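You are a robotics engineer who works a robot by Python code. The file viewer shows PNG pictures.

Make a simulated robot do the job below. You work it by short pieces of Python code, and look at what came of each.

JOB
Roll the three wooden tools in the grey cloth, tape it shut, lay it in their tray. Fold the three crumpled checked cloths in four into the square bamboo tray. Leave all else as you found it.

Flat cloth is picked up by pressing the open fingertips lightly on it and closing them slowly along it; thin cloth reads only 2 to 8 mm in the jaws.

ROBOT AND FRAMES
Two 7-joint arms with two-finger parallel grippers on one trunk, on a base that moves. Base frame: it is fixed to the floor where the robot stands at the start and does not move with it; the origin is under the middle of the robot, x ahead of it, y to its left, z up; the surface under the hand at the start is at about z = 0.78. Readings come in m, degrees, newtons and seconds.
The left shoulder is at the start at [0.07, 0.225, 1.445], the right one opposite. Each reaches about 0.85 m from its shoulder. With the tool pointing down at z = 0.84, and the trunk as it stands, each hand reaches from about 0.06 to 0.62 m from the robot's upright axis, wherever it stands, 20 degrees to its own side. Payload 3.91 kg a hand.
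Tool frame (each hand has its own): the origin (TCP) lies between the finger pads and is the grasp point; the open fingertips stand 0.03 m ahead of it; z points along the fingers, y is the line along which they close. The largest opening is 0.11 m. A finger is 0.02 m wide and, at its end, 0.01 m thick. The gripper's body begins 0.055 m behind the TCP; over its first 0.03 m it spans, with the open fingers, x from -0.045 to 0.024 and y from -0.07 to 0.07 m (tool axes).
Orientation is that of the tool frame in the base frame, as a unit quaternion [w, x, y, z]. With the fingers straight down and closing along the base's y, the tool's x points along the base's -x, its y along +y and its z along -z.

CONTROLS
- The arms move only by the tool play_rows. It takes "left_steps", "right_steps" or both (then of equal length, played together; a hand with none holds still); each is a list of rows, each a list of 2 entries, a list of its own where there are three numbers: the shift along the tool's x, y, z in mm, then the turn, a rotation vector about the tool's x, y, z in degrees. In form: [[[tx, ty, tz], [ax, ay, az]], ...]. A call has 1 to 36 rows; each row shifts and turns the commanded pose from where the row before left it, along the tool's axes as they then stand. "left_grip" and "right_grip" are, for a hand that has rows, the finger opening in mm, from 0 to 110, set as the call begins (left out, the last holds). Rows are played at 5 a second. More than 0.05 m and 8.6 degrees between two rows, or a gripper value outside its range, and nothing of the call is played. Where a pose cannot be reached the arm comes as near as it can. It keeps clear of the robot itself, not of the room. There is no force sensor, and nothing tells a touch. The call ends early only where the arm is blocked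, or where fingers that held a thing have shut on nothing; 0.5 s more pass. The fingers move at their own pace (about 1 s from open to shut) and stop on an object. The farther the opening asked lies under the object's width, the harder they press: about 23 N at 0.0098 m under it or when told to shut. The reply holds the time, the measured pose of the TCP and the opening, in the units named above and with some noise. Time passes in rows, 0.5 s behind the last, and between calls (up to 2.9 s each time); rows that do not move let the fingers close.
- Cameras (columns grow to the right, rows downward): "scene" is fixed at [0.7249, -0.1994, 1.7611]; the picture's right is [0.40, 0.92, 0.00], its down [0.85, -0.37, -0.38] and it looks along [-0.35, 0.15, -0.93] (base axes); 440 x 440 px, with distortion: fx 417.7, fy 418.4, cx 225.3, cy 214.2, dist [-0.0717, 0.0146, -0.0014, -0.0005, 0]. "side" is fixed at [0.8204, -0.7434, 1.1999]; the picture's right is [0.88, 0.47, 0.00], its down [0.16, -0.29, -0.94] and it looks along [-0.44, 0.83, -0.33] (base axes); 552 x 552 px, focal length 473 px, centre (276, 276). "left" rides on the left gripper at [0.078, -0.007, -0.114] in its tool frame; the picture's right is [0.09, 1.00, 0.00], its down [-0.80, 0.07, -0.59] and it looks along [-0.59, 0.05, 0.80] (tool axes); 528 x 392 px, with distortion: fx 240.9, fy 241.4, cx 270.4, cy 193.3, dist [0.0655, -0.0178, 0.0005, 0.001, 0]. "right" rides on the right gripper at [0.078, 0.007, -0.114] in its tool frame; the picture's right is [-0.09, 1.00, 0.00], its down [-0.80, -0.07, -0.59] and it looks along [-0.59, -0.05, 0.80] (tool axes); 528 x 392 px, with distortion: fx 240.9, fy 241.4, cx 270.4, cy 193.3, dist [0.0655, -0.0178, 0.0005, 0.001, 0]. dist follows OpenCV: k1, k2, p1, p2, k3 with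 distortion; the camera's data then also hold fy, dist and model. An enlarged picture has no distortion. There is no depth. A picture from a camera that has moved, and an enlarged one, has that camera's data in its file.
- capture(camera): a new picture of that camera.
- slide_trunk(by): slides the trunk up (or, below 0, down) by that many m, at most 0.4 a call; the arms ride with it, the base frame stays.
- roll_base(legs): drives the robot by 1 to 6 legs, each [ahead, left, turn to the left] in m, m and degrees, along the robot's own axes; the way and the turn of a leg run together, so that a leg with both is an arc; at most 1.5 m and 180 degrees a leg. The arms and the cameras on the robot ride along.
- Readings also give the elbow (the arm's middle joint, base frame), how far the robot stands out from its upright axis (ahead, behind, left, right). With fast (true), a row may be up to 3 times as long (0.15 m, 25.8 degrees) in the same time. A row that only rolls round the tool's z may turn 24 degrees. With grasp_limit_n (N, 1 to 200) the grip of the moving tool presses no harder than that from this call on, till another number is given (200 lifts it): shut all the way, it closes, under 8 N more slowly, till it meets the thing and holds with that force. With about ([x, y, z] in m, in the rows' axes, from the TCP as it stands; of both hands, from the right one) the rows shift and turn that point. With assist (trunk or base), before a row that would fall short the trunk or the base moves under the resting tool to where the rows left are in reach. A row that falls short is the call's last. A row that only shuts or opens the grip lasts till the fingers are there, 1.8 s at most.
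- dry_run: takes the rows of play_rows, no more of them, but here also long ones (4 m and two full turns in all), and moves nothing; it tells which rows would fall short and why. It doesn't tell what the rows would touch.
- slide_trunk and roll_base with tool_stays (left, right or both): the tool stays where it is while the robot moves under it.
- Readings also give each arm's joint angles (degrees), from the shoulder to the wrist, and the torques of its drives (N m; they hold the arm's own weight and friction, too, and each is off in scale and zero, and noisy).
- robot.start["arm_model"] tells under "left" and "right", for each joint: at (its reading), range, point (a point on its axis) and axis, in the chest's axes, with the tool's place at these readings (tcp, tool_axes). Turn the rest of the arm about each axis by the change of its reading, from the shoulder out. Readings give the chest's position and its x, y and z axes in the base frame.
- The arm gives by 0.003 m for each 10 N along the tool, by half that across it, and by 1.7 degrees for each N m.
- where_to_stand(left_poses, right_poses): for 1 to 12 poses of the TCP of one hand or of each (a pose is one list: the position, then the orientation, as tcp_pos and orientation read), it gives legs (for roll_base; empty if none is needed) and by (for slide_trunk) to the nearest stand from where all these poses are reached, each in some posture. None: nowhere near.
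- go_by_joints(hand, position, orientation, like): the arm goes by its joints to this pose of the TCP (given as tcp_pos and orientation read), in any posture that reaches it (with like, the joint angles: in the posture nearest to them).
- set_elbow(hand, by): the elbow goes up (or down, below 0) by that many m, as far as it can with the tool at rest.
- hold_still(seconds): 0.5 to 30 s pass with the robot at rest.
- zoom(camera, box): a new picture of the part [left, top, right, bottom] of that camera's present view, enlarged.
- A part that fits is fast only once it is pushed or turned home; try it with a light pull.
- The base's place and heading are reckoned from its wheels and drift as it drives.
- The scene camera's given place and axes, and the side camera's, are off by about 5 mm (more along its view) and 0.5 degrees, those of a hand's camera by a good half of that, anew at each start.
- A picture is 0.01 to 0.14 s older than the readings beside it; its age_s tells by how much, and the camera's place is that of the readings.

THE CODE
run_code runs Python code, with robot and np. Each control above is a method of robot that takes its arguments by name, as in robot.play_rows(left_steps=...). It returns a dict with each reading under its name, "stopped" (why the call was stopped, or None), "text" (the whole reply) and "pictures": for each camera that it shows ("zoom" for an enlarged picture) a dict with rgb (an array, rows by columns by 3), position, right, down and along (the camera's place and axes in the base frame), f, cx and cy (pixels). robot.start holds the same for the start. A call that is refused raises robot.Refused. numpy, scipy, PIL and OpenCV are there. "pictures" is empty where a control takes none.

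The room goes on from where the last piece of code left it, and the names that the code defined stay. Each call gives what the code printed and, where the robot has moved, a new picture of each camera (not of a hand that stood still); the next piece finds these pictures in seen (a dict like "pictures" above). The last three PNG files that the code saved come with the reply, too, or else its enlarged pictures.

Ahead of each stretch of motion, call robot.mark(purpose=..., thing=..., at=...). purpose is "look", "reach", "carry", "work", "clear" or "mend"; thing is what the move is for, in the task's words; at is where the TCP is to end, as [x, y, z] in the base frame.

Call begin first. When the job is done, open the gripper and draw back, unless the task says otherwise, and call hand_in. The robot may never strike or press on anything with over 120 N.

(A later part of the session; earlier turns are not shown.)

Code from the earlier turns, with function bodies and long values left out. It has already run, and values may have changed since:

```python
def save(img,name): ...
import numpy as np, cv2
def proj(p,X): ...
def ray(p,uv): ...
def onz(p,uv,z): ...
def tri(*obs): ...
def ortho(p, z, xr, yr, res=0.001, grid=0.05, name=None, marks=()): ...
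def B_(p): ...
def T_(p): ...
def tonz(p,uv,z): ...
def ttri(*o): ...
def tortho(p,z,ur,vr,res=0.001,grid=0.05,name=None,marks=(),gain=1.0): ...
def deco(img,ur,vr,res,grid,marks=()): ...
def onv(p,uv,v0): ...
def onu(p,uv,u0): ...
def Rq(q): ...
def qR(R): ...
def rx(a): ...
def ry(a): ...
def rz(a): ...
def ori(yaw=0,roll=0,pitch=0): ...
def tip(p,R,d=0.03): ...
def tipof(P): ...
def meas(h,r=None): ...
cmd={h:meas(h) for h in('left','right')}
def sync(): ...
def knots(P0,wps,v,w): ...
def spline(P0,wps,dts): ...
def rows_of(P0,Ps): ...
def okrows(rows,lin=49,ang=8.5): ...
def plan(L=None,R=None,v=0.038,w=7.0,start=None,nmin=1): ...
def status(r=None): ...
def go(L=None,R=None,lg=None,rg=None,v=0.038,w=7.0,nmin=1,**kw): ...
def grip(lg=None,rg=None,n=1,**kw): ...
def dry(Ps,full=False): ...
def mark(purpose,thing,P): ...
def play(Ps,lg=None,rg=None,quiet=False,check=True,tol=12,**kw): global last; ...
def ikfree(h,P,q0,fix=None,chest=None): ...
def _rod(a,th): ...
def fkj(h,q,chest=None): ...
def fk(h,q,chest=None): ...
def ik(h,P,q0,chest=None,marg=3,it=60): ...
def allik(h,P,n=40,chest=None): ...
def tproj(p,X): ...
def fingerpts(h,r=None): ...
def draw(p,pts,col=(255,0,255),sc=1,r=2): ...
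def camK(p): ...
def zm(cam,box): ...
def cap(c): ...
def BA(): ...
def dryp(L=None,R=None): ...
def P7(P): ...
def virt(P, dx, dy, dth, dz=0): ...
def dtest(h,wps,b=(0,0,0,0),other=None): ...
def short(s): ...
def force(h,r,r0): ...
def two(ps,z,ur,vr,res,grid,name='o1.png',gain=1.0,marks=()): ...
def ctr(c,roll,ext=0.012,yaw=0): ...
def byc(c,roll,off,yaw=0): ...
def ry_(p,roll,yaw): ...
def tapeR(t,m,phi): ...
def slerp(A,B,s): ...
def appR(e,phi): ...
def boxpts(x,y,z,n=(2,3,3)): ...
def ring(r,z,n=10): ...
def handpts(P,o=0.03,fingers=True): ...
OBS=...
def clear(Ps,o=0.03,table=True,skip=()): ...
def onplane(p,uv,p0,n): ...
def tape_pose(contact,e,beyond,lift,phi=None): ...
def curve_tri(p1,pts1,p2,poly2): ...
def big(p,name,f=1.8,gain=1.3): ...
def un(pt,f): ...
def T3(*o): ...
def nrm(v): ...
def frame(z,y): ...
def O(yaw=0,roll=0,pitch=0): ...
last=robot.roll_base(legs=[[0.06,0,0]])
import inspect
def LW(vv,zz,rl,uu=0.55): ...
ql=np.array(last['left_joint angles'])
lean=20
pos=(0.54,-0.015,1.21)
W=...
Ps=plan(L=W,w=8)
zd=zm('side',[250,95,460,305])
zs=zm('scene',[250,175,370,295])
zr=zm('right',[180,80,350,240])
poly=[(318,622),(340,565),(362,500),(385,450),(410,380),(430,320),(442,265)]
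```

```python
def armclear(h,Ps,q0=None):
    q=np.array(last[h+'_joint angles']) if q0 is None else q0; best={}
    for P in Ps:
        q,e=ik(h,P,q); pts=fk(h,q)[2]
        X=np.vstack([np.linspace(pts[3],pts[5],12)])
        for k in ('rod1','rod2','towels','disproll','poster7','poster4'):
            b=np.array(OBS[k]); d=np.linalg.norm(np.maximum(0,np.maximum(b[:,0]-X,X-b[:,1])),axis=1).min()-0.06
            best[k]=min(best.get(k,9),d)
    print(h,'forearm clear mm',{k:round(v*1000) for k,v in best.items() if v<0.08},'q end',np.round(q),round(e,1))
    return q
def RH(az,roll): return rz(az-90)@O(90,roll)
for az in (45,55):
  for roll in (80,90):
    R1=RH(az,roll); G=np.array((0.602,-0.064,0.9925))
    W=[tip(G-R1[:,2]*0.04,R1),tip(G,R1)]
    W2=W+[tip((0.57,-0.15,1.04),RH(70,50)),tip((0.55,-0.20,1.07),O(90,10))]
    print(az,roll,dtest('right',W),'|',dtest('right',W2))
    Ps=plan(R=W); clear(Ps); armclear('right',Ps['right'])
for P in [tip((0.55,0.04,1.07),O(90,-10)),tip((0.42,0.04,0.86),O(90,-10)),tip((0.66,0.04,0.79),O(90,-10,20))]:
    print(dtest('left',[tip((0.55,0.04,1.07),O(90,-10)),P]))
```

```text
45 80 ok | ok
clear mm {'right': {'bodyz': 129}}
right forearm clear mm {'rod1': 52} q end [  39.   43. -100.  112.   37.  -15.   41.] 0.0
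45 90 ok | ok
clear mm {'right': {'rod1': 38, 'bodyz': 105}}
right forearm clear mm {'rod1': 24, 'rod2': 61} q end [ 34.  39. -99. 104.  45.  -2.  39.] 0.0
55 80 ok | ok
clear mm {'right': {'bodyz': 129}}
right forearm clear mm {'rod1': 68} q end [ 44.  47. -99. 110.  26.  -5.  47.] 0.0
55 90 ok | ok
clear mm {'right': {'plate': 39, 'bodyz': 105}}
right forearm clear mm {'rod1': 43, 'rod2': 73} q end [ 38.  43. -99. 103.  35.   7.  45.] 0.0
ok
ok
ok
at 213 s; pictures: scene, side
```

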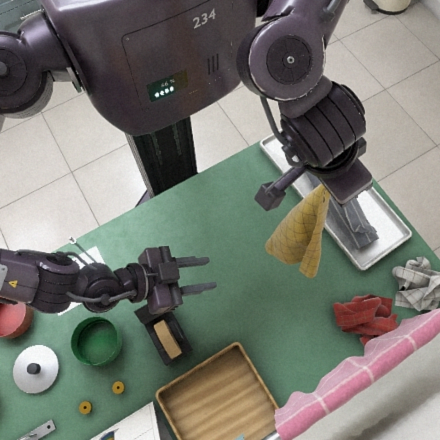

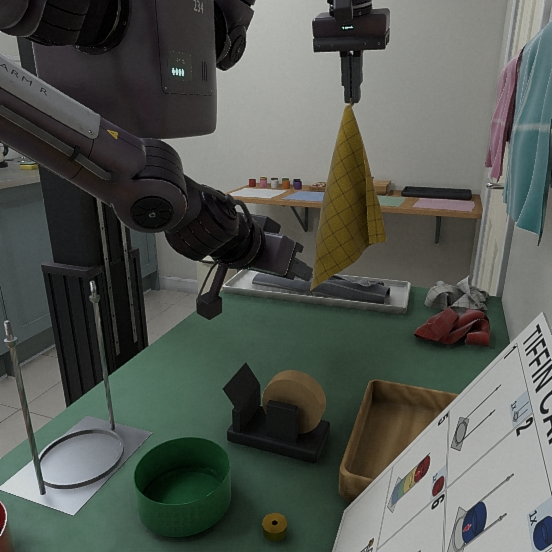

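```python
R1=RH(48,83); G=np.array((0.602,-0.064,0.9925))
W=[tip((0.548,-0.15,0.99),RH(62,72)),tip(G-R1[:,2]*0.04,R1)]
Ps=plan(R=W); clear(Ps); armclear('right',Ps['right'])
mark('reach','yellow checked cloth',tip(G,R1))
play(Ps,rg=32)
pr=cap('right'); ps=cap('scene'); pd=cap('side')
zd=zm('side',[320,180,410,270]); big(zd,'zd.png',1.5,1.6)
zs=zm('scene',[260,225,340,305]); big(zs,'zs.png',1.8,1.1)
zr=zm('right',[180,80,350,240]); big(zr,'zr.png',1.6,1.5)
```

```text
clear mm {'right': {'bodyz': 126}}
right forearm clear mm {'rod1': 49} q end [  37.   50. -101.  115.   38.   -6.   39.] 0.0
  left tip [ 0.5388 -0.014   1.2105] err mm [-1.2  0.9  0.4] deg [ 0.2 -0.1  0.3] open 1.9 elb [0.37 0.12 1.6 ] q [ 154    5 -126  114  -68   51  -92]
  right tip [ 0.5757 -0.093   0.9971] err mm [ 0.2  0.5 -0.2] deg [ 0.1  0.1 -0.2] open 31.9 elb [ 0.35 -0.56  1.17] q [  37   50 -103  116   40   -6   39]
  t 214.4 chest [0.174, -0.0957, 1.3345] stopped None
at 215 s; pictures: scene, right, side, zd.png, zs.png, zr.png
```

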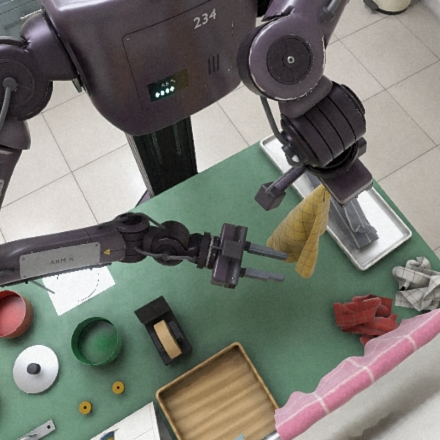

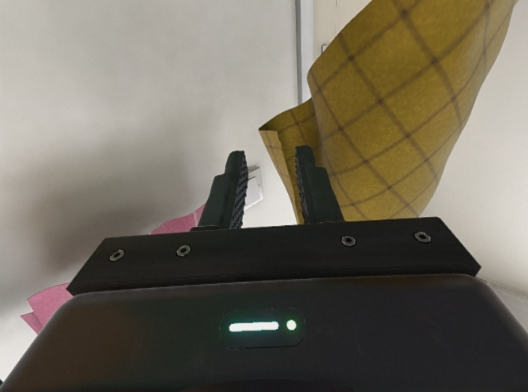

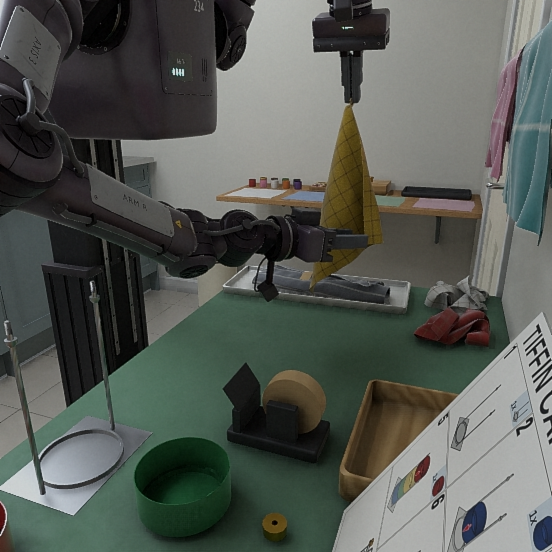

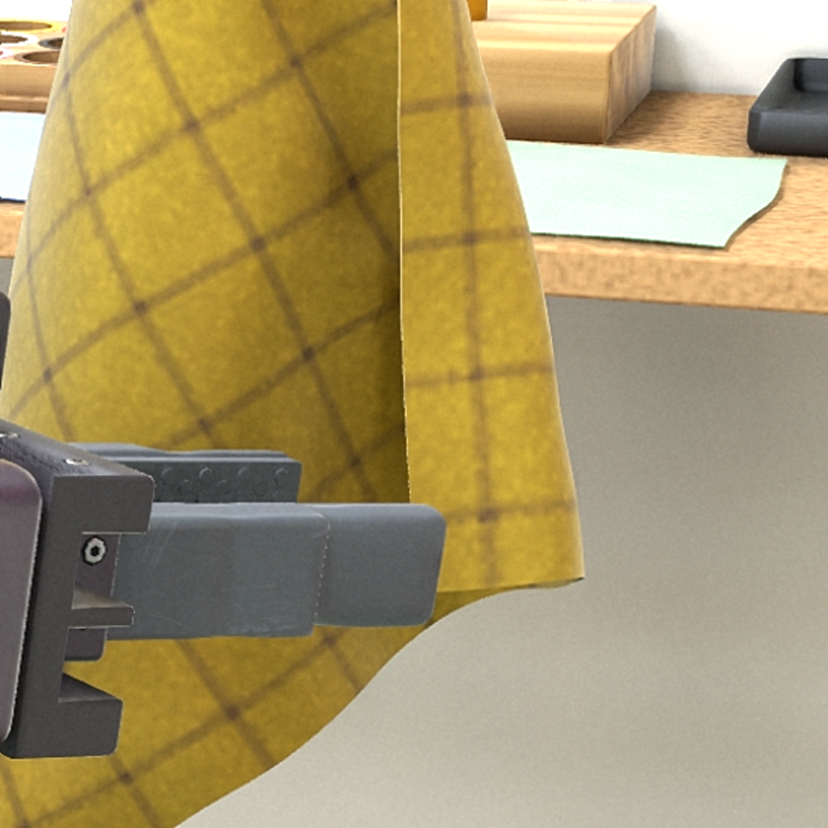

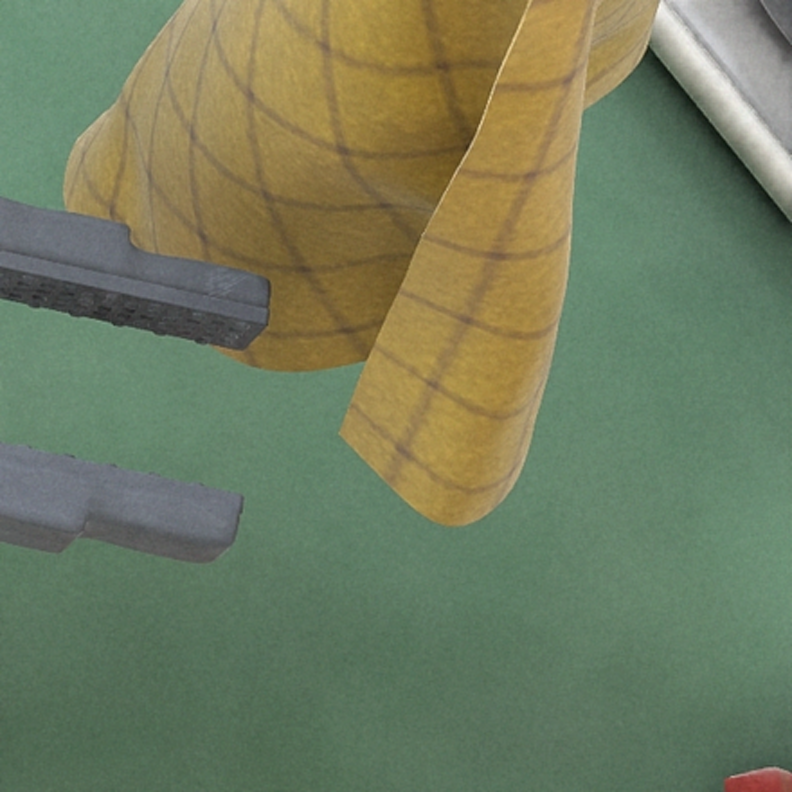

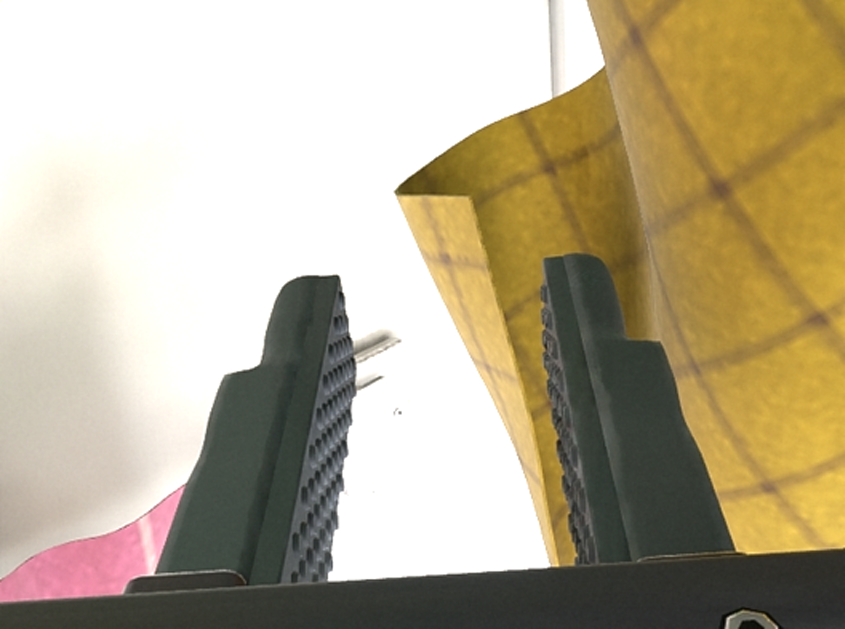

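```python
C,e=T3((zs,(339,433),1.8),(zr,(472,196),1.6)); print(C,e)
G=C+R1[:,2]*0.017-R1[:,0]*0.0075+np.array([np.sin(np.radians(48)),-np.cos(np.radians(48)),0])*0.003
print(G)
go(R=[tip(G,R1)],v=0.02,quiet=True)
zs=zm('scene',[260,225,340,305]); big(zs,'zs0.png',1.4,1.1)
grip(rg=0,grasp_limit_n=25)
zs=zm('scene',[260,225,340,305]); big(zs,'zs.png',1.4,1.1)
zr=zm('right',[180,80,350,240]); big(zr,'zr.png',1.6,1.5)
```

```text
[ 0.5841 -0.0756  0.9811] [0.4, 0.4]
[ 0.5982 -0.0644  0.9865]
  left tip [ 0.5388 -0.014   1.2104] err mm [-1.2  0.9  0.3] deg [ 0.2 -0.1  0.3] open 1.9 elb [0.37 0.12 1.6 ] q [ 154    5 -126  114  -68   51  -92]
  right tip [ 0.5987 -0.0643  0.987 ] err mm [0.4 0.2 0.5] deg [ 0.2  0.1 -0.2] open 1.9 elb [ 0.37 -0.53  1.15] q [  39   43 -102  110   38   -8   42]
  t 217.3 chest [0.1742, -0.0958, 1.3347] stopped None
at 218 s; pictures: scene, right, side, zs0.png, zs.png, zr.png
```

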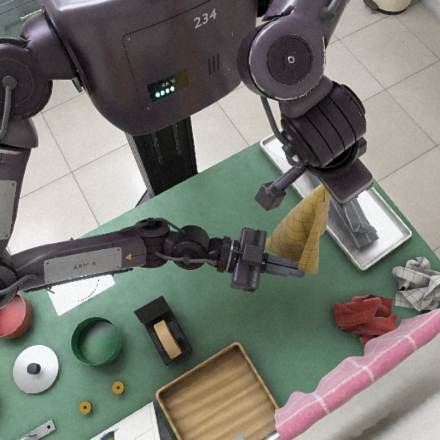

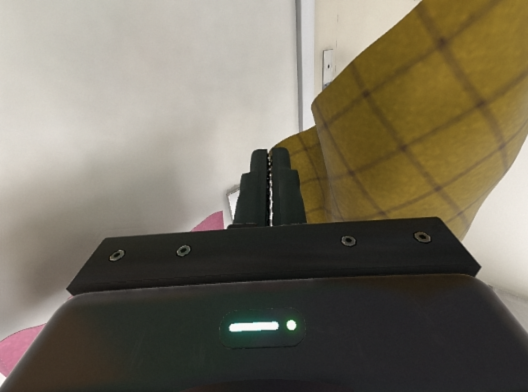

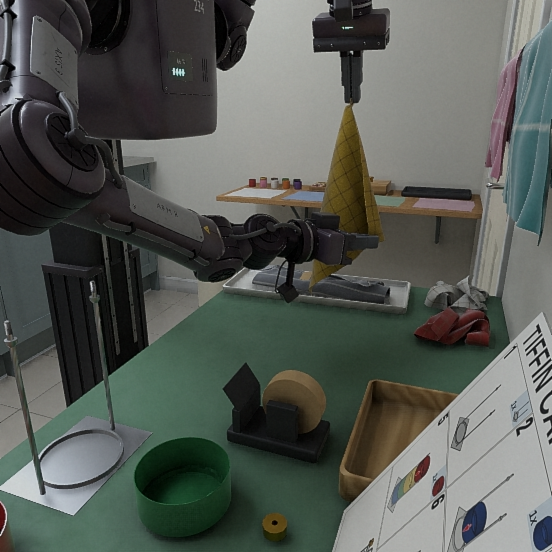

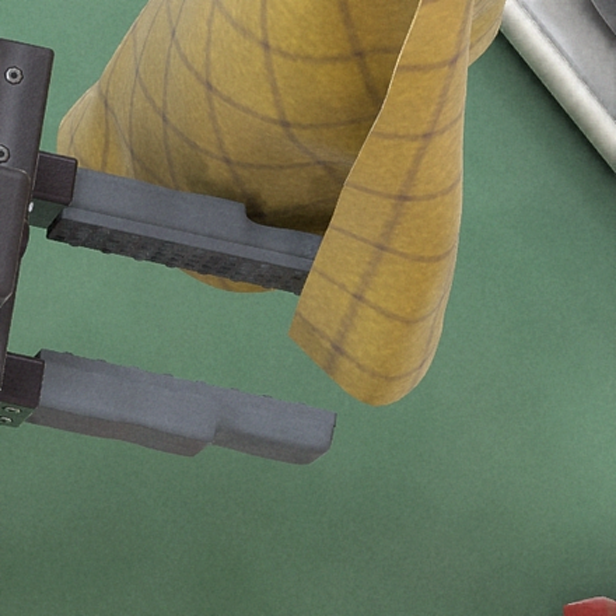

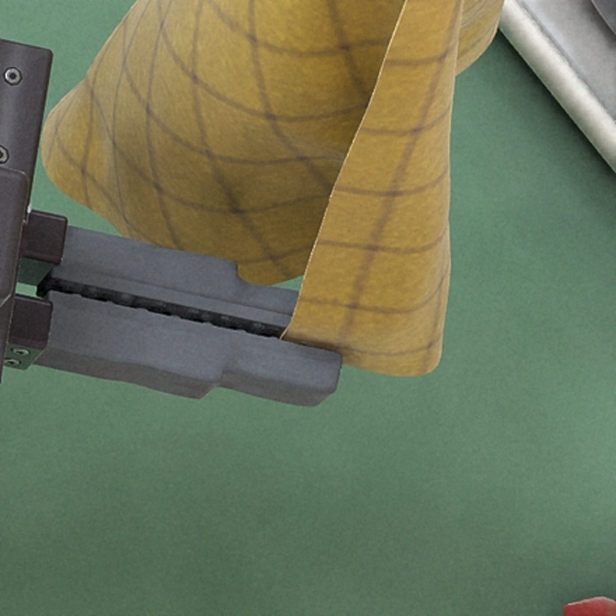

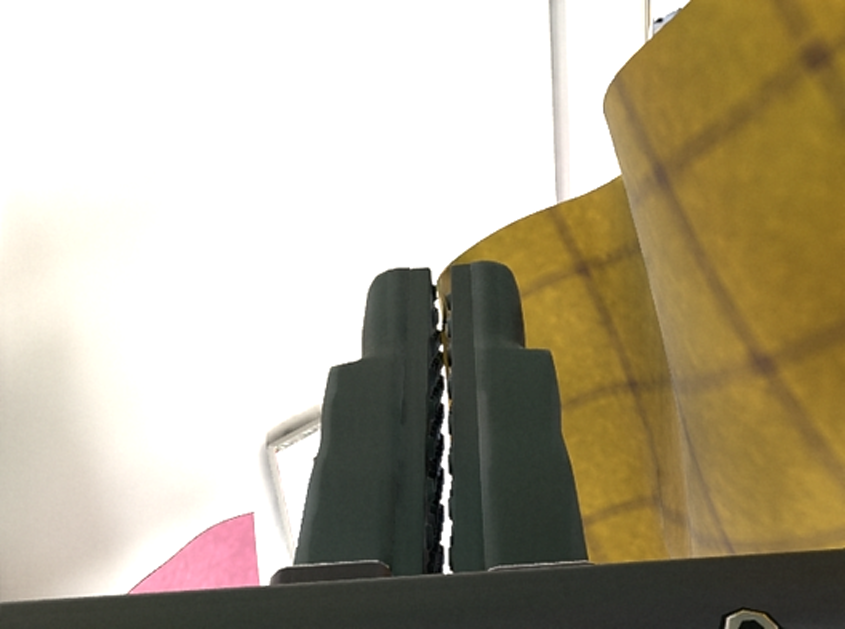

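```python
VL,VR=0.035,-0.205
def LP(u,z,pitch=0,roll=0,v=None,yaw=90): return tip((u,VL if v is None else v,z),O(yaw,roll,pitch))
def RP(u,z,pitch=0,roll=0,v=None,yaw=90): return tip((u,VR if v is None else v,z),O(yaw,roll,pitch))
L0=[tip((0.50,0.02,1.16),O(90,8,-5)),LP(0.45,1.085,-10)]
R0=[tip((0.53,-0.16,1.02),RH(68,45)),RP(0.45,1.085,-10,5)]
seq=[(0.49,1.03,-12),(0.58,0.955,-10),(0.665,0.90,0),(0.60,0.90,15),(0.53,0.85,30),(0.49,0.795,40)]
Lx=L0+[LP(*s) for s in seq]; Rx=R0+[RP(*s,5) for s in seq]
print(dtest('left',Lx,other=Rx))
Ps=plan(Lx,Rx); clear(Ps); armclear('right',Ps['right']); armclear('left',Ps['left'])
print(np.round([np.linalg.norm(tipof(a)-tipof(b)) for a,b in zip(Ps['left'],Ps['right'])],3))
```

```text
left hand would fall short: row 8 (row 8: joint 3, 7 at its end (1 is at the shoulder); short b | right hand would fall short: row 8 (row 8: joint 3 at its end (1 is at the shoulder); short by 
clear mm {'left': {'towels': 17, 'bodyz': 35}, 'right': {'towels': 17, 'bodyz': 33}}
right forearm clear mm {'rod1': 62, 'towels': 17} q end [  60.   27. -144.  109.   35.  -71.   16.] 0.2
left forearm clear mm {'towels': 17} q end [  61.   38. -144.  112.   33.  -68. -169.] 9.7
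[0.232 0.229 0.226 0.226 0.227 0.23  0.23  0.229 0.228 0.229 0.231 0.234 0.237 0.24  0.24  0.24  0.24  0.24  0.24  0.24  0.24  0.24  0.24  0.24  0.24  0.24
 0.24  0.24  0.24  0.24 ]
at 218 s; pictures: scene, side
```

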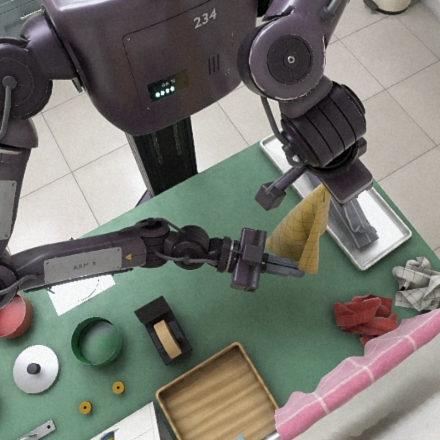

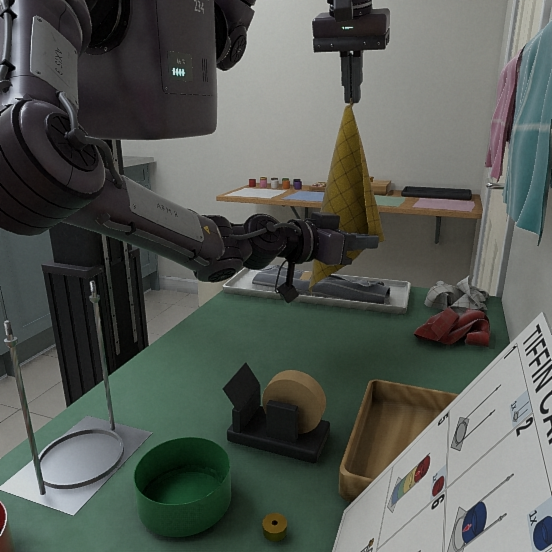

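```python
def trace(h,W,q0=None):
    q=np.array(last[h+'_joint angles']) if q0 is None else np.array(q0,float)
    P0=cmd[h]
    for P in W:
        for s in np.linspace(0,1,6)[1:]: q,e=ik(h,slerp(P0,P,s),q)
        P0=P; print('  ',np.round(tipof(P),3),np.round(q),round(e,1),'elb',np.round(fk(h,q)[2][3],2))
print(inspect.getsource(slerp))
trace('left',Lx); trace('right',Rx)
print(robot.dry_run(left_steps=rows_of(cmd['left'],Lx),right_steps=rows_of(cmd['right'],Rx))['text'][-1500:])
```

```text
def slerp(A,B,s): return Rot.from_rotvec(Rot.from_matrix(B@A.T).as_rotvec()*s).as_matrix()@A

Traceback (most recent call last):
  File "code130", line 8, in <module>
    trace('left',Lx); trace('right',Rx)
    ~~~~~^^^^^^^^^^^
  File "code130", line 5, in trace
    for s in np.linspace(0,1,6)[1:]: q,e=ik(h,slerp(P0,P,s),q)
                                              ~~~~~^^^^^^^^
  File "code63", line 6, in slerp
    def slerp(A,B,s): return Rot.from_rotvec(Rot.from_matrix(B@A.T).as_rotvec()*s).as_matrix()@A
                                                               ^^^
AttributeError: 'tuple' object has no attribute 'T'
at 218 s; pictures: none, as the robot has not moved
```

```python
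def pl_(A,B,s): return (A[0]*(1-s)+B[0]*s,slerp(A[1],B[1],s))
def trace(h,W,q0=None,P0=None):
    q=np.array(last[h+'_joint angles']) if q0 is None else np.array(q0,float)
    P0=P0 or cmd[h]
    for P in W:
        for s in np.linspace(0,1,6)[1:]: q,e=ik(h,pl_(P0,P,s),q)
        P0=P; print('  ',np.round(tipof(P),3),np.round(q),round(e,1),'elb',np.round(fk(h,q)[2][3],2))
    return q
trace('left',Lx); trace('right',Rx)
print(robot.dry_run(left_steps=rows_of(cmd['left'],Lx),right_steps=rows_of(cmd['right'],Rx))['text'][-1500:])
for h,P in(('left',Lx[-1]),('right',Rx[-1])):
    for q in allik(h,P,30): print(h,np.round(q),np.round(fk(h,q)[2][3],2))
```

```text
[0.5  0.02 1.16] [ 150.   24. -130.  127.  -60.   42.  -89.] 0.0 elb [0.38 0.21 1.57]
   [0.45  0.035 1.085] [ 142.   35. -137.  137.  -53.   30.  -88.] 0.0 elb [0.39 0.27 1.53]
   [0.49  0.035 1.03 ] [ 131.   29. -141.  126.  -49.   26.  -94.] 0.0 elb [0.44 0.24 1.5 ]
   [0.58  0.035 0.955] [ 116.   21. -144.  103.  -45.   24. -104.] 0.0 elb [0.49 0.2  1.44]
   [0.665 0.035 0.9  ] [ 105.   16. -144.   87.  -41.   16. -109.] 0.0 elb [0.51 0.18 1.39]
   [0.6   0.035 0.9  ] [ 107.   25. -144.  113.  -39.  -16. -101.] 0.0 elb [0.49 0.22 1.4 ]
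   [0.53  0.035 0.85 ] [  89.   31. -144.  121.  -30.  -55. -108.] 0.2 elb [0.49 0.25 1.31]
   [0.49  0.035 0.795] [  61.   38. -144.  112.   33.  -68. -169.] 9.7 elb [0.43 0.28 1.2 ]
   [ 0.53 -0.16  1.02] [ 72.  67. -97. 134. -31. -13.  72.] 0.1 elb [ 0.35 -0.61  1.29]
   [ 0.45  -0.205  1.085] [103.  39. -94. 131. -81.  20.  93.] 0.0 elb [ 0.47 -0.52  1.39]
   [ 0.49  -0.205  1.03 ] [  97.   36. -101.  119.  -78.   14.   83.] 0.0 elb [ 0.48 -0.5   1.36]
   [ 0.58  -0.205  0.955] [  91.   28. -108.   96.  -72.   10.   67.] 0.0 elb [ 0.5  -0.47  1.33]
   [ 0.665 -0.205  0.9  ] [  86.   22. -112.   80.  -62.    3.   59.] 0.0 elb [ 0.51 -0.44  1.31]
   [ 0.6   -0.205  0.9  ] [  86.   32. -115.  108.  -55.  -24.   72.] 0.0 elb [ 0.49 -0.49  1.31]
   [ 0.53  -0.205  0.85 ] [  77.   31. -128.  117.  -36.  -57.   70.] 0.1 elb [ 0.48 -0.48  1.26]
   [ 0.49  -0.205  0.795] [  60.   27. -144.  109.   35.  -71.   16.] 0.1 elb [ 0.45 -0.47  1.18]
left hand would fall short: row 8 (row 8: joint 3, 7 at its end (1 is at the shoulder); short by 0.009 m and 1.0 degrees; another posture of the arm reaches the last pose; with assist the robot looks for a place from which the rows are in reach)
right hand would fall short: row 8 (row 8: joint 3 at its end (1 is at the shoulder); short by 0.008 m and 1.0 degrees; another posture of the arm reaches the last pose; with assist the robot looks for a place from which the rows are in reach)
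left [  52.   41. -138.  111.   51.  -64.  169.] [0.4  0.29 1.18]
left [  22.   49. -104.  110.   53.  -53.  144.] [0.3  0.32 1.14]
left [  3.  48. -82. 111.  49. -48. 133.] [0.24 0.32 1.12]
left [-18.  40. -56. 112.  43. -41. 119.] [0.16 0.29 1.1 ]
left [-47. -10.  -9. 114.  11. -27.  76.] [0.02 0.05 1.12]
left [167. 137. 117. 111.  45. -42. 123.] [0.18 0.3  1.11]
right [  60.   27. -144.  109.   35.  -71.   16.] [ 0.45 -0.47  1.18]
right [  44.   35. -129.  107.   51.  -65.  -14.] [ 0.39 -0.5   1.14]
right [ -1.  37. -78. 107.  50. -46. -52.] [ 0.22 -0.51  1.08]
right [-27.  22. -46. 109.  39. -35. -74.] [ 0.11 -0.45  1.08]
right [ -47.  -20.  -12.  111.   10.  -24. -110.] [ 0.03 -0.24  1.13]
at 218 s; pictures: scene, side
```

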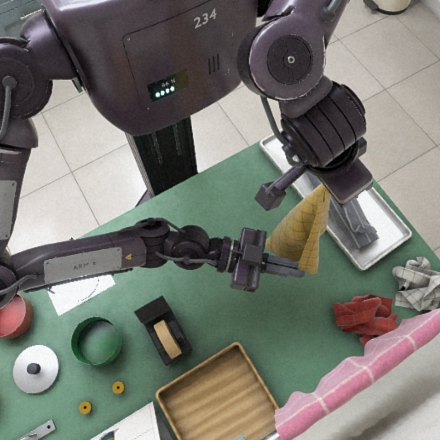

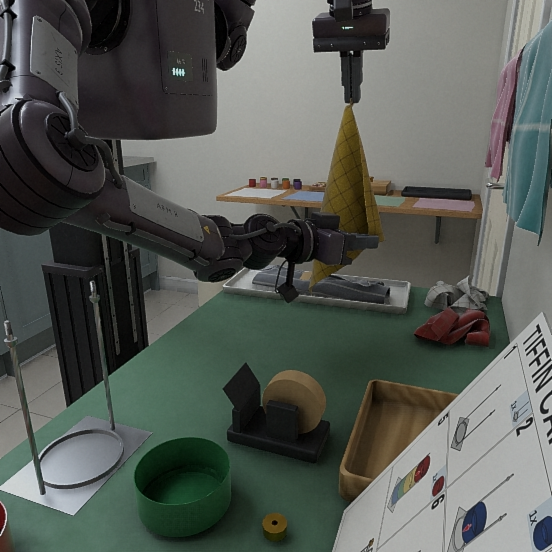

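```python
L0=[tip((0.58,0.02,1.16),O(90,8,5)),LP(0.635,1.08,12)]
R0=[tip((0.60,-0.16,1.02),RH(68,45)),RP(0.635,1.08,12,5)]
seq=[(0.60,1.03,12),(0.51,0.955,12),(0.42,0.90,8),(0.48,0.90,-5),(0.54,0.85,-20),(0.58,0.795,-38)]
Lx=L0+[LP(*s) for s in seq]; Rx=R0+[RP(*s,5) for s in seq]
print(dtest('left',Lx,other=Rx))
Ps=plan(Lx,Rx); clear(Ps); armclear('right',Ps['right']); armclear('left',Ps['left'])
trace('left',Lx); trace('right',Rx)
```

```text
left hand would fall short: row 8 (row 8: joint 3 at its end (1 is at the shoulder); short by 0 | right hand would fall short: row 8 (row 8: joint 3 at its end (1 is at the shoulder); short by 
clear mm {'left': {'towels': 33, 'bodyz': 39}, 'right': {'btrayL': 0, 'btrayN': 4, 'towels': 31, 'bodyz': 37}}
right forearm clear mm {'rod1': 71, 'towels': 45} q end [  73.   -6. -144.   37.  -60.   60.   49.] 19.2
left forearm clear mm {'towels': 39} q end [  66.   -6. -144.   22.  -79.   58. -152.] 16.1
   [0.58 0.02 1.16] [ 148.   20. -134.  119.  -57.   33.  -94.] 0.0 elb [0.39 0.19 1.57]
   [0.635 0.035 1.08 ] [ 137.   26. -143.  117.  -46.   14.  -98.] 0.0 elb [0.42 0.22 1.53]
   [0.6   0.035 1.03 ] [ 132.   26. -144.  122.  -44.    4.  -95.] 0.0 elb [0.44 0.23 1.51]
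   [0.51  0.035 0.955] [ 118.   28. -144.  133.  -44.  -17.  -89.] 0.0 elb [0.47 0.23 1.45]
   [0.42  0.035 0.9  ] [ 103.   27. -144.  136.  -46.  -31.  -85.] 0.0 elb [0.5  0.23 1.38]
   [0.48  0.035 0.9  ] [ 106.   28. -141.  121.  -46.   -2.  -97.] 0.0 elb [0.49 0.24 1.4 ]
   [0.54  0.035 0.85 ] [  95.   18. -142.   89.  -47.   25. -110.] 0.0 elb [0.51 0.18 1.35]
   [0.58  0.035 0.795] [  64.   -8. -144.   16.  -81.   57. -157.] 14.1 elb [0.48 0.05 1.19]
   [ 0.6  -0.16  1.02] [ 75.  60. -95. 121. -33.  -5.  73.] 0.1 elb [ 0.38 -0.6   1.29]
   [ 0.635 -0.205  1.08 ] [100.  35. -96. 109. -79.  -2.  75.] 0.0 elb [ 0.48 -0.5   1.38]
   [ 0.6   -0.205  1.03 ] [ 95.  36. -99. 116. -75. -10.  79.] 0.0 elb [ 0.48 -0.51  1.35]
   [ 0.51  -0.205  0.955] [  86.   36. -107.  127.  -71.  -26.   88.] 0.0 elb [ 0.48 -0.51  1.31]
   [ 0.42  -0.205  0.9  ] [  77.   34. -115.  131.  -67.  -37.   93.] 0.0 elb [ 0.48 -0.5   1.27]
   [ 0.48  -0.205  0.9  ] [  80.   35. -109.  115.  -67.  -12.   78.] 0.0 elb [ 0.48 -0.5   1.28]
   [ 0.54  -0.205  0.85 ] [  77.   22. -111.   81.  -69.   11.   58.] 0.0 elb [ 0.5  -0.44  1.26]
   [ 0.58  -0.205  0.795] [  72.   -7. -144.   35.  -62.   60.   47.] 19.1 elb [ 0.5  -0.3   1.23]
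at 218 s; pictures: scene, side
```

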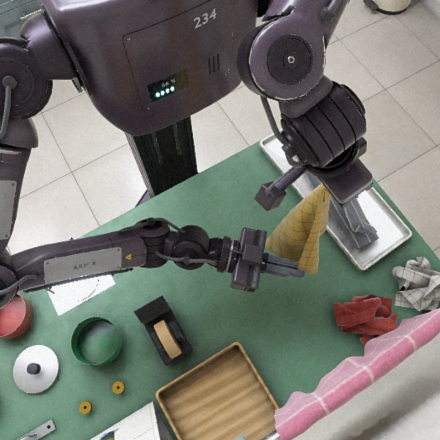

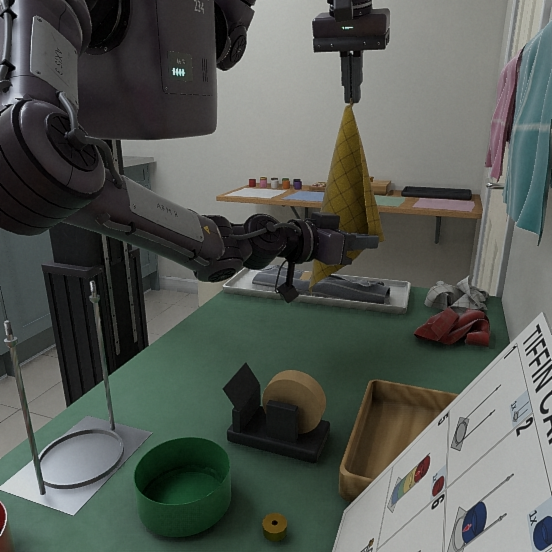

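```python
VL,VR=0.05,-0.19
L0=[tip((0.57,0.025,1.16),O(90,8,5)),LP(0.615,1.08,8)]
R0=[tip((0.595,-0.15,1.02),RH(68,45)),RP(0.615,1.08,8,5)]
seq=[(0.575,1.03,10),(0.48,0.955,8),(0.39,0.90,0),(0.45,0.90,-8),(0.51,0.85,-20),(0.55,0.795,-30)]
Lx=L0+[LP(*s) for s in seq]; Rx=R0+[RP(*s,5) for s in seq]
t=dtest('left',Lx,other=Rx); print(t)
Ps=plan(Lx,Rx); clear(Ps); armclear('right',Ps['right']); armclear('left',Ps['left'])
if t=='ok':
    Ps=plan(L0,R0,v=0.03)
    print(np.round([np.linalg.norm(tipof(a)-tipof(b)) for a,b in zip(Ps['left'],Ps['right'])],3))
    mark('work','yellow checked cloth',R0[-1])
    play(Ps)
    pl=cap('left'); pr=cap('right'); ps=cap('scene'); pd=cap('side')
    zd=zm('side',[290,140,490,340]); big(zd,'zd.png',1.4,1.6)
```

```text
ok
clear mm {'left': {'wtray': 37, 'bodyz': 54}, 'right': {'btrayL': 12, 'btrayN': 20, 'bodyz': 51}}
right forearm clear mm {'rod1': 71, 'towels': 69} q end [  70.    4. -120.   49.  -71.   29.   45.] 0.0
left forearm clear mm {'towels': 62} q end [  82.   10. -144.   64.  -51.   40. -122.] 0.0
[0.232 0.228 0.225 0.223 0.224 0.226 0.225 0.223 0.222 0.223 0.226 0.231 0.236 0.24 ]
  left tip [0.6145 0.0507 1.0805] err mm [-0.5  0.6  0.5] deg [ 0.  -0.1  0.1] open 1.9 elb [0.43 0.28 1.47] q [ 128   38 -128  118  -64   12 -105]
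  right tip [ 0.6145 -0.189   1.0805] err mm [-0.5  1.1  0.5] deg [-0.2  0.   0. ] open 1.5 elb [ 0.48 -0.48  1.41] q [ 108   32 -103  112  -75    5   80]
  t 221.5 chest [0.1754, -0.0941, 1.3342] stopped None
at 222 s; pictures: scene, right, left, side, zd.png
```

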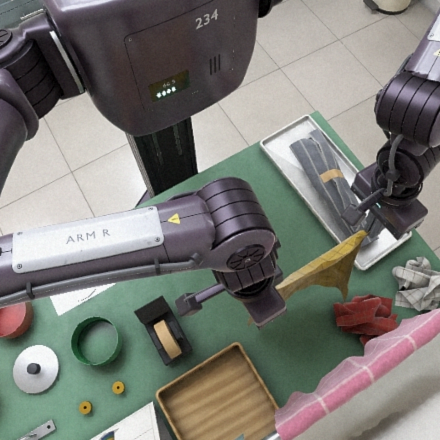

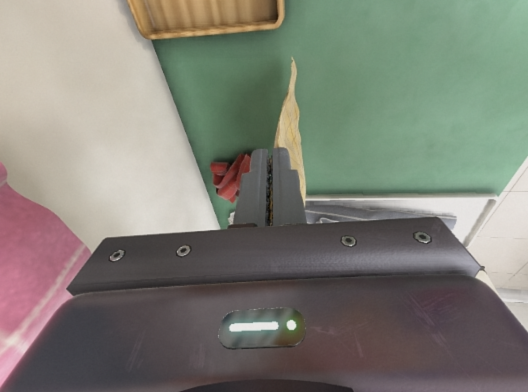

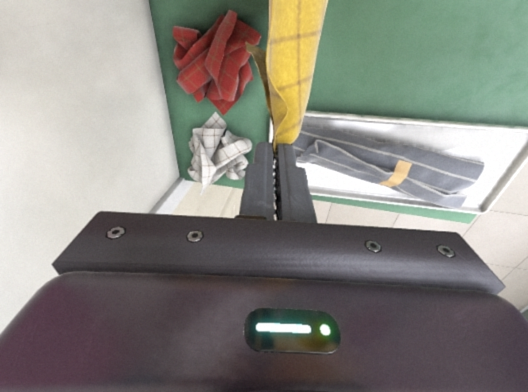

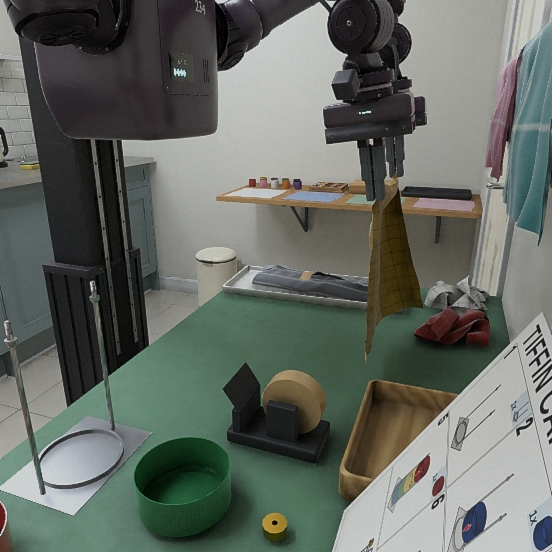

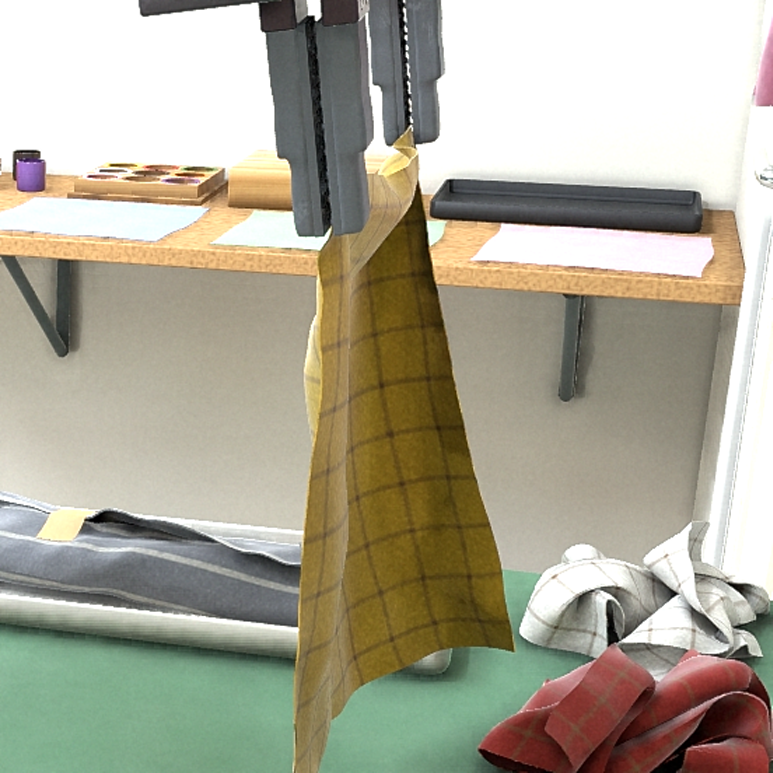

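```python
PILE1=zm('left',[150,0,290,200]); big(PILE1,'p1.png',1.8,1.1)
zs=zm('scene',[265,215,385,335]); big(zs,'zs.png',1.8,1.1)
zd=zm('side',[290,165,500,375]); big(zd,'zd.png',1.4,1.6)
zr=zm('right',[220,40,360,220])
pr=cap('right');pl=cap('left')
```

```text
at 222 s; pictures: p1.png, zs.png, zd.png
```

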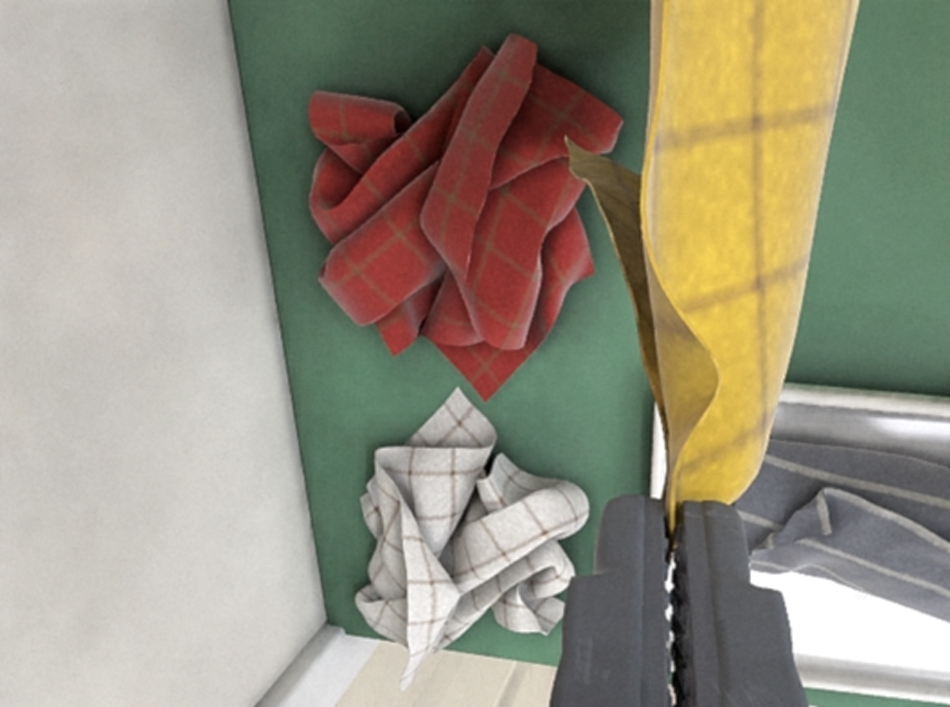

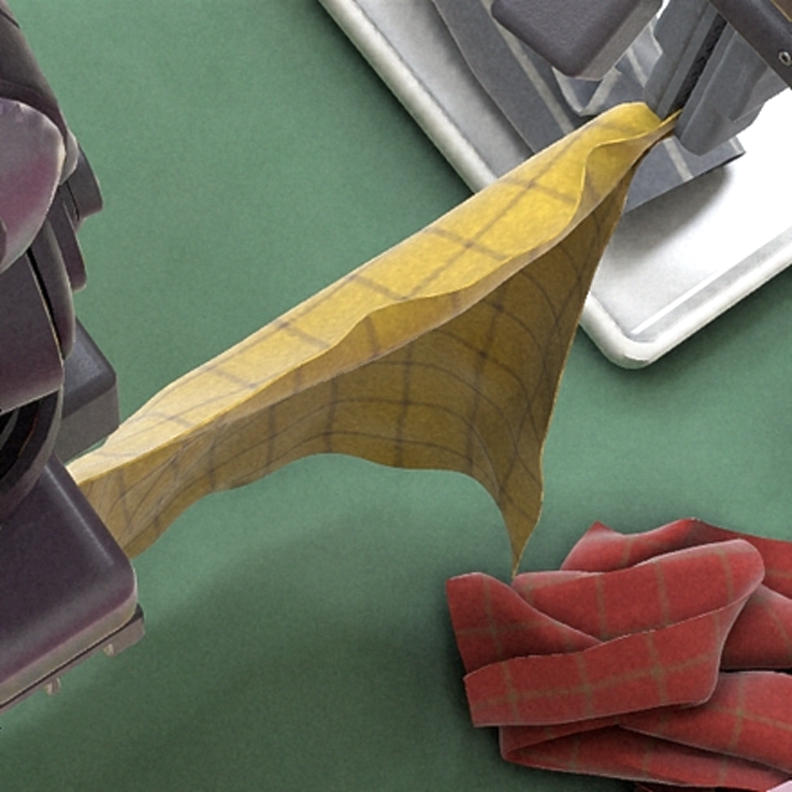

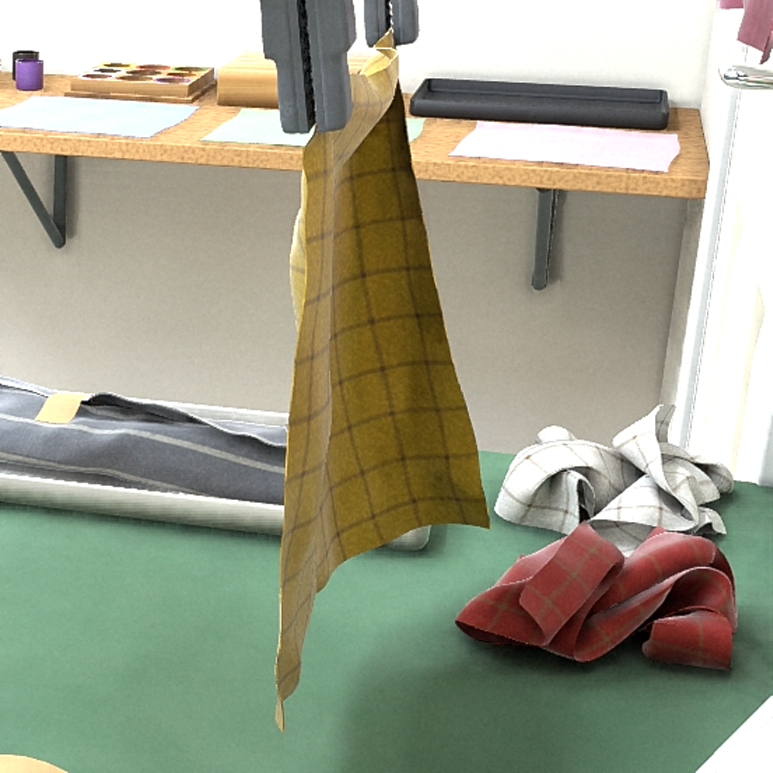

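```python
print('BL',T3((zd,(489,528),1.4),(zs,(514,578),1.8),(PILE1,(566,136),1.8)))
print('BR',T3((zd,(283,732),1.4),(pr,(292.5,56),1)))
# grid lines along top edge
for q in [(590,160),(548,200),(490,235),(440,285),(375,305),(310,338),(250,378),(195,400),(145,432)]:
    print(np.round(onu(zs,un(q,1.8),0.608),3))
```

```text
BL (array([0.6866, 0.0107, 0.8451]), [1.4, 0.4, 1.8])
BR (array([ 0.6184, -0.1942,  0.8243]), [0.7, 0.7])
[0.608 0.023 1.069]
[0.608 0.018 1.041]
[ 0.608 -0.003  1.044]
[ 0.608 -0.009  1.003]
[ 0.608 -0.044  1.047]
[ 0.608 -0.069  1.062]
[ 0.608 -0.087  1.056]
[ 0.608 -0.109  1.079]
[ 0.608 -0.125  1.078]
at 222 s; pictures: none, as the robot has not moved
```

```python
VL,VR=0.053,-0.193
seq=[(0.570,1.038,10),(0.475,0.965,8),(0.385,0.908,0)]
Lx=[LP(*s) for s in seq]; Rx=[RP(*s,5) for s in seq]
mark('work','yellow checked cloth',Rx[-1])
go(Lx,Rx,v=0.028)
pl=cap('left'); pr=cap('right'); ps=cap('scene'); pd=cap('side')
zs=zm('scene',[170,130,350,310]); big(zs,'zs.png',1.8,1.1)
zd=zm('side',[215,230,405,420]); big(zd,'zd.png',1.5,1.6)
```

```text
left tip [0.3847 0.0529 0.908 ] err mm [-0.2  0.1 -0. ] deg [-0.2  0.1  0.1] open 1.9 elb [0.44 0.32 1.31] q [  86   48 -125  139  -65  -30  -94]
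  right tip [ 0.3851 -0.1924  0.9077] err mm [ 0.1  0.5 -0.3] deg [ 0.1  0.1 -0.1] open 1.5 elb [ 0.5  -0.47  1.3 ] q [  85   27 -120  133  -62  -27  100]
  t 225.8 chest [0.174, -0.0942, 1.3348] stopped None
at 226 s; pictures: scene, right, left, side, zs.png, zd.png
```

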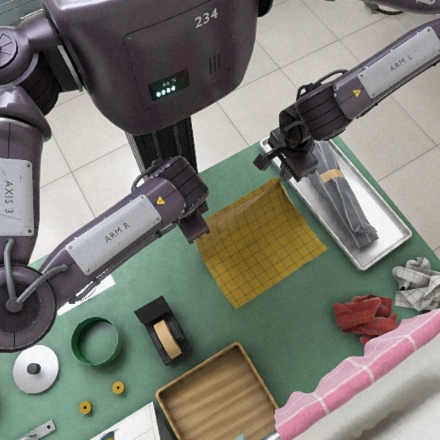

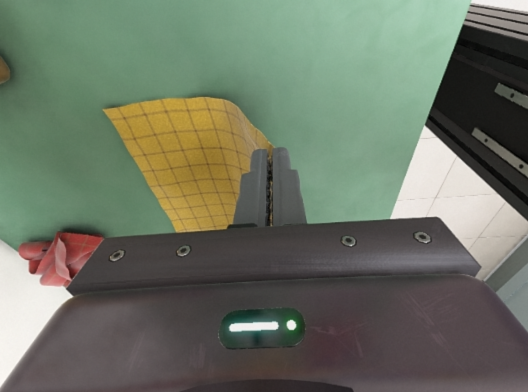

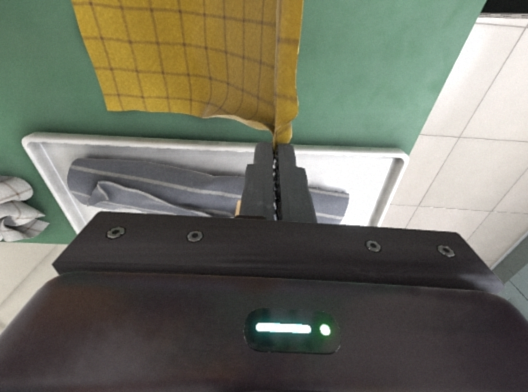

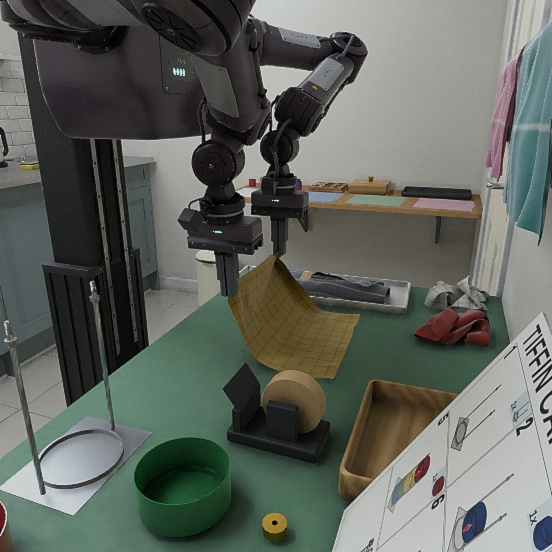

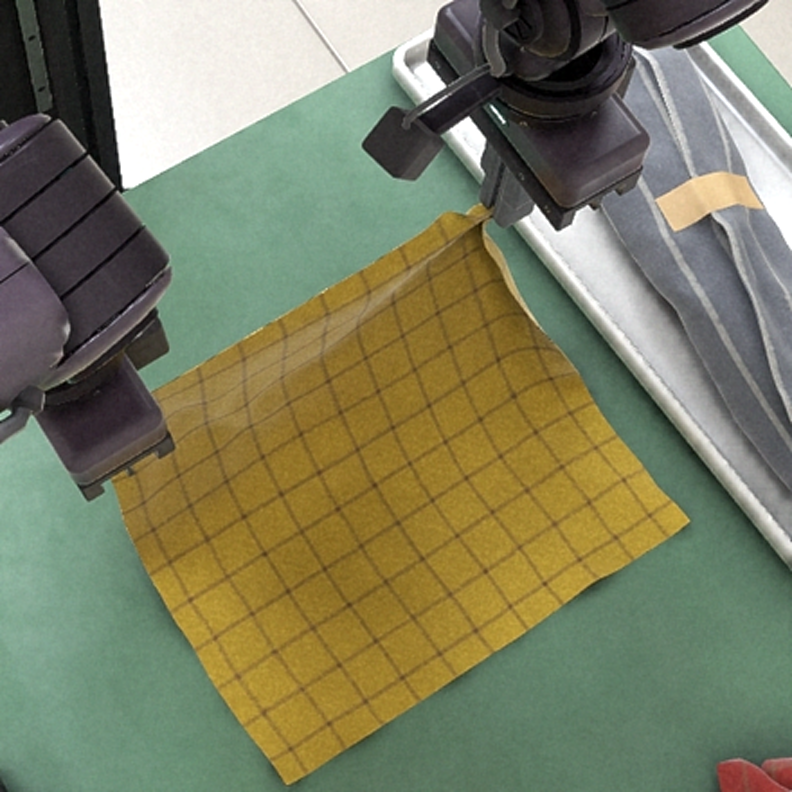

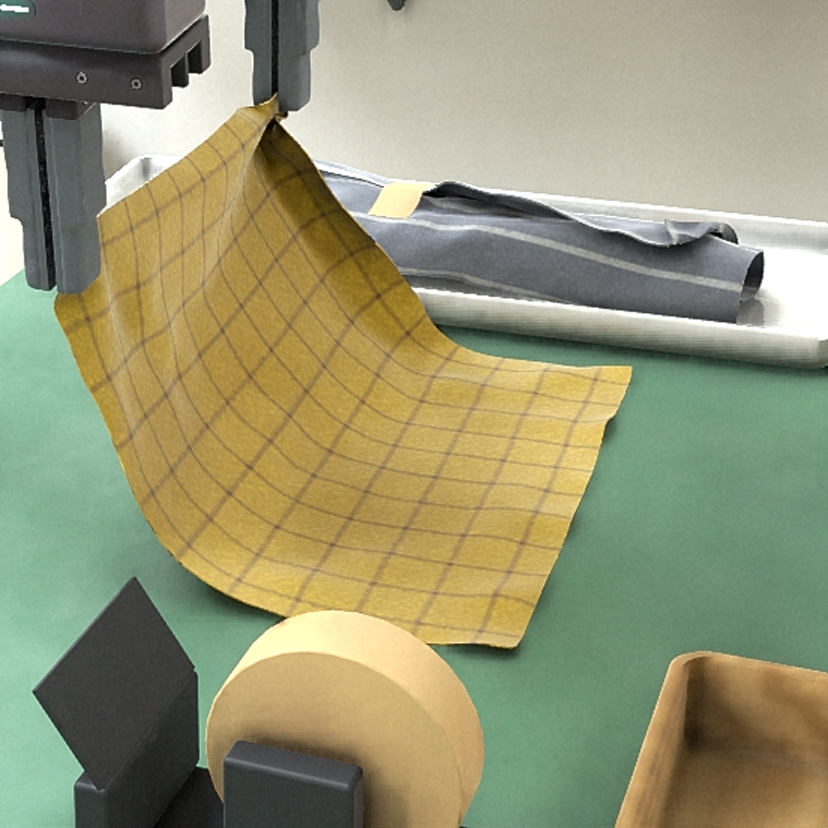

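```python
CL,e=T3((zs,(690,521),1.8),(zd,(632,366),1.5)); print(CL,e, tonz(zs,un((690,521),1.8),0.783))
CR,e=T3((zs,(287,786),1.8),(zd,(516,648),1.5)); print(CR,e, tonz(zs,un((287,786),1.8),0.783))
print(np.linalg.norm(CL-CR))
for q in [(660,490),(615,435),(585,385),(255,735),(215,675),(180,620)]: print(np.round(tonz(zs,un(q,1.8),0.783),3))
for q in [(294,746),(268,705),(241,661),(214,612)]: print(np.round(tonz(zs,un(q,1.8),0.783),4))
zl=zm('left',[220,90,330,190]); big(zl,'zl.png',1.6,1.3)
zr=zm('right',[220,90,330,190]); big(zr,'zr.png',1.6,1.3)
zd2=zm('side',[260,235,310,285]); big(zd2,'zd.png',1.4,1.6)
```

```text
[0.5576 0.0779 0.785 ] [0.1, 0.1] [0.5574 0.0787 0.783 ]
[ 0.5651 -0.1917  0.7848] [0.2, 0.2] [ 0.5647 -0.1915  0.783 ]
0.2697148985268695
[0.534 0.075 0.783]
[0.494 0.073 0.783]
[0.46  0.076 0.783]
[ 0.533 -0.192  0.783]
[ 0.494 -0.194  0.783]
[ 0.458 -0.194  0.783]
[ 0.5487 -0.1772  0.783 ]
[ 0.5227 -0.1775  0.783 ]
[ 0.4946 -0.1775  0.783 ]
[ 0.4636 -0.176   0.783 ]
at 226 s; pictures: zl.png, zr.png, zd.png
```

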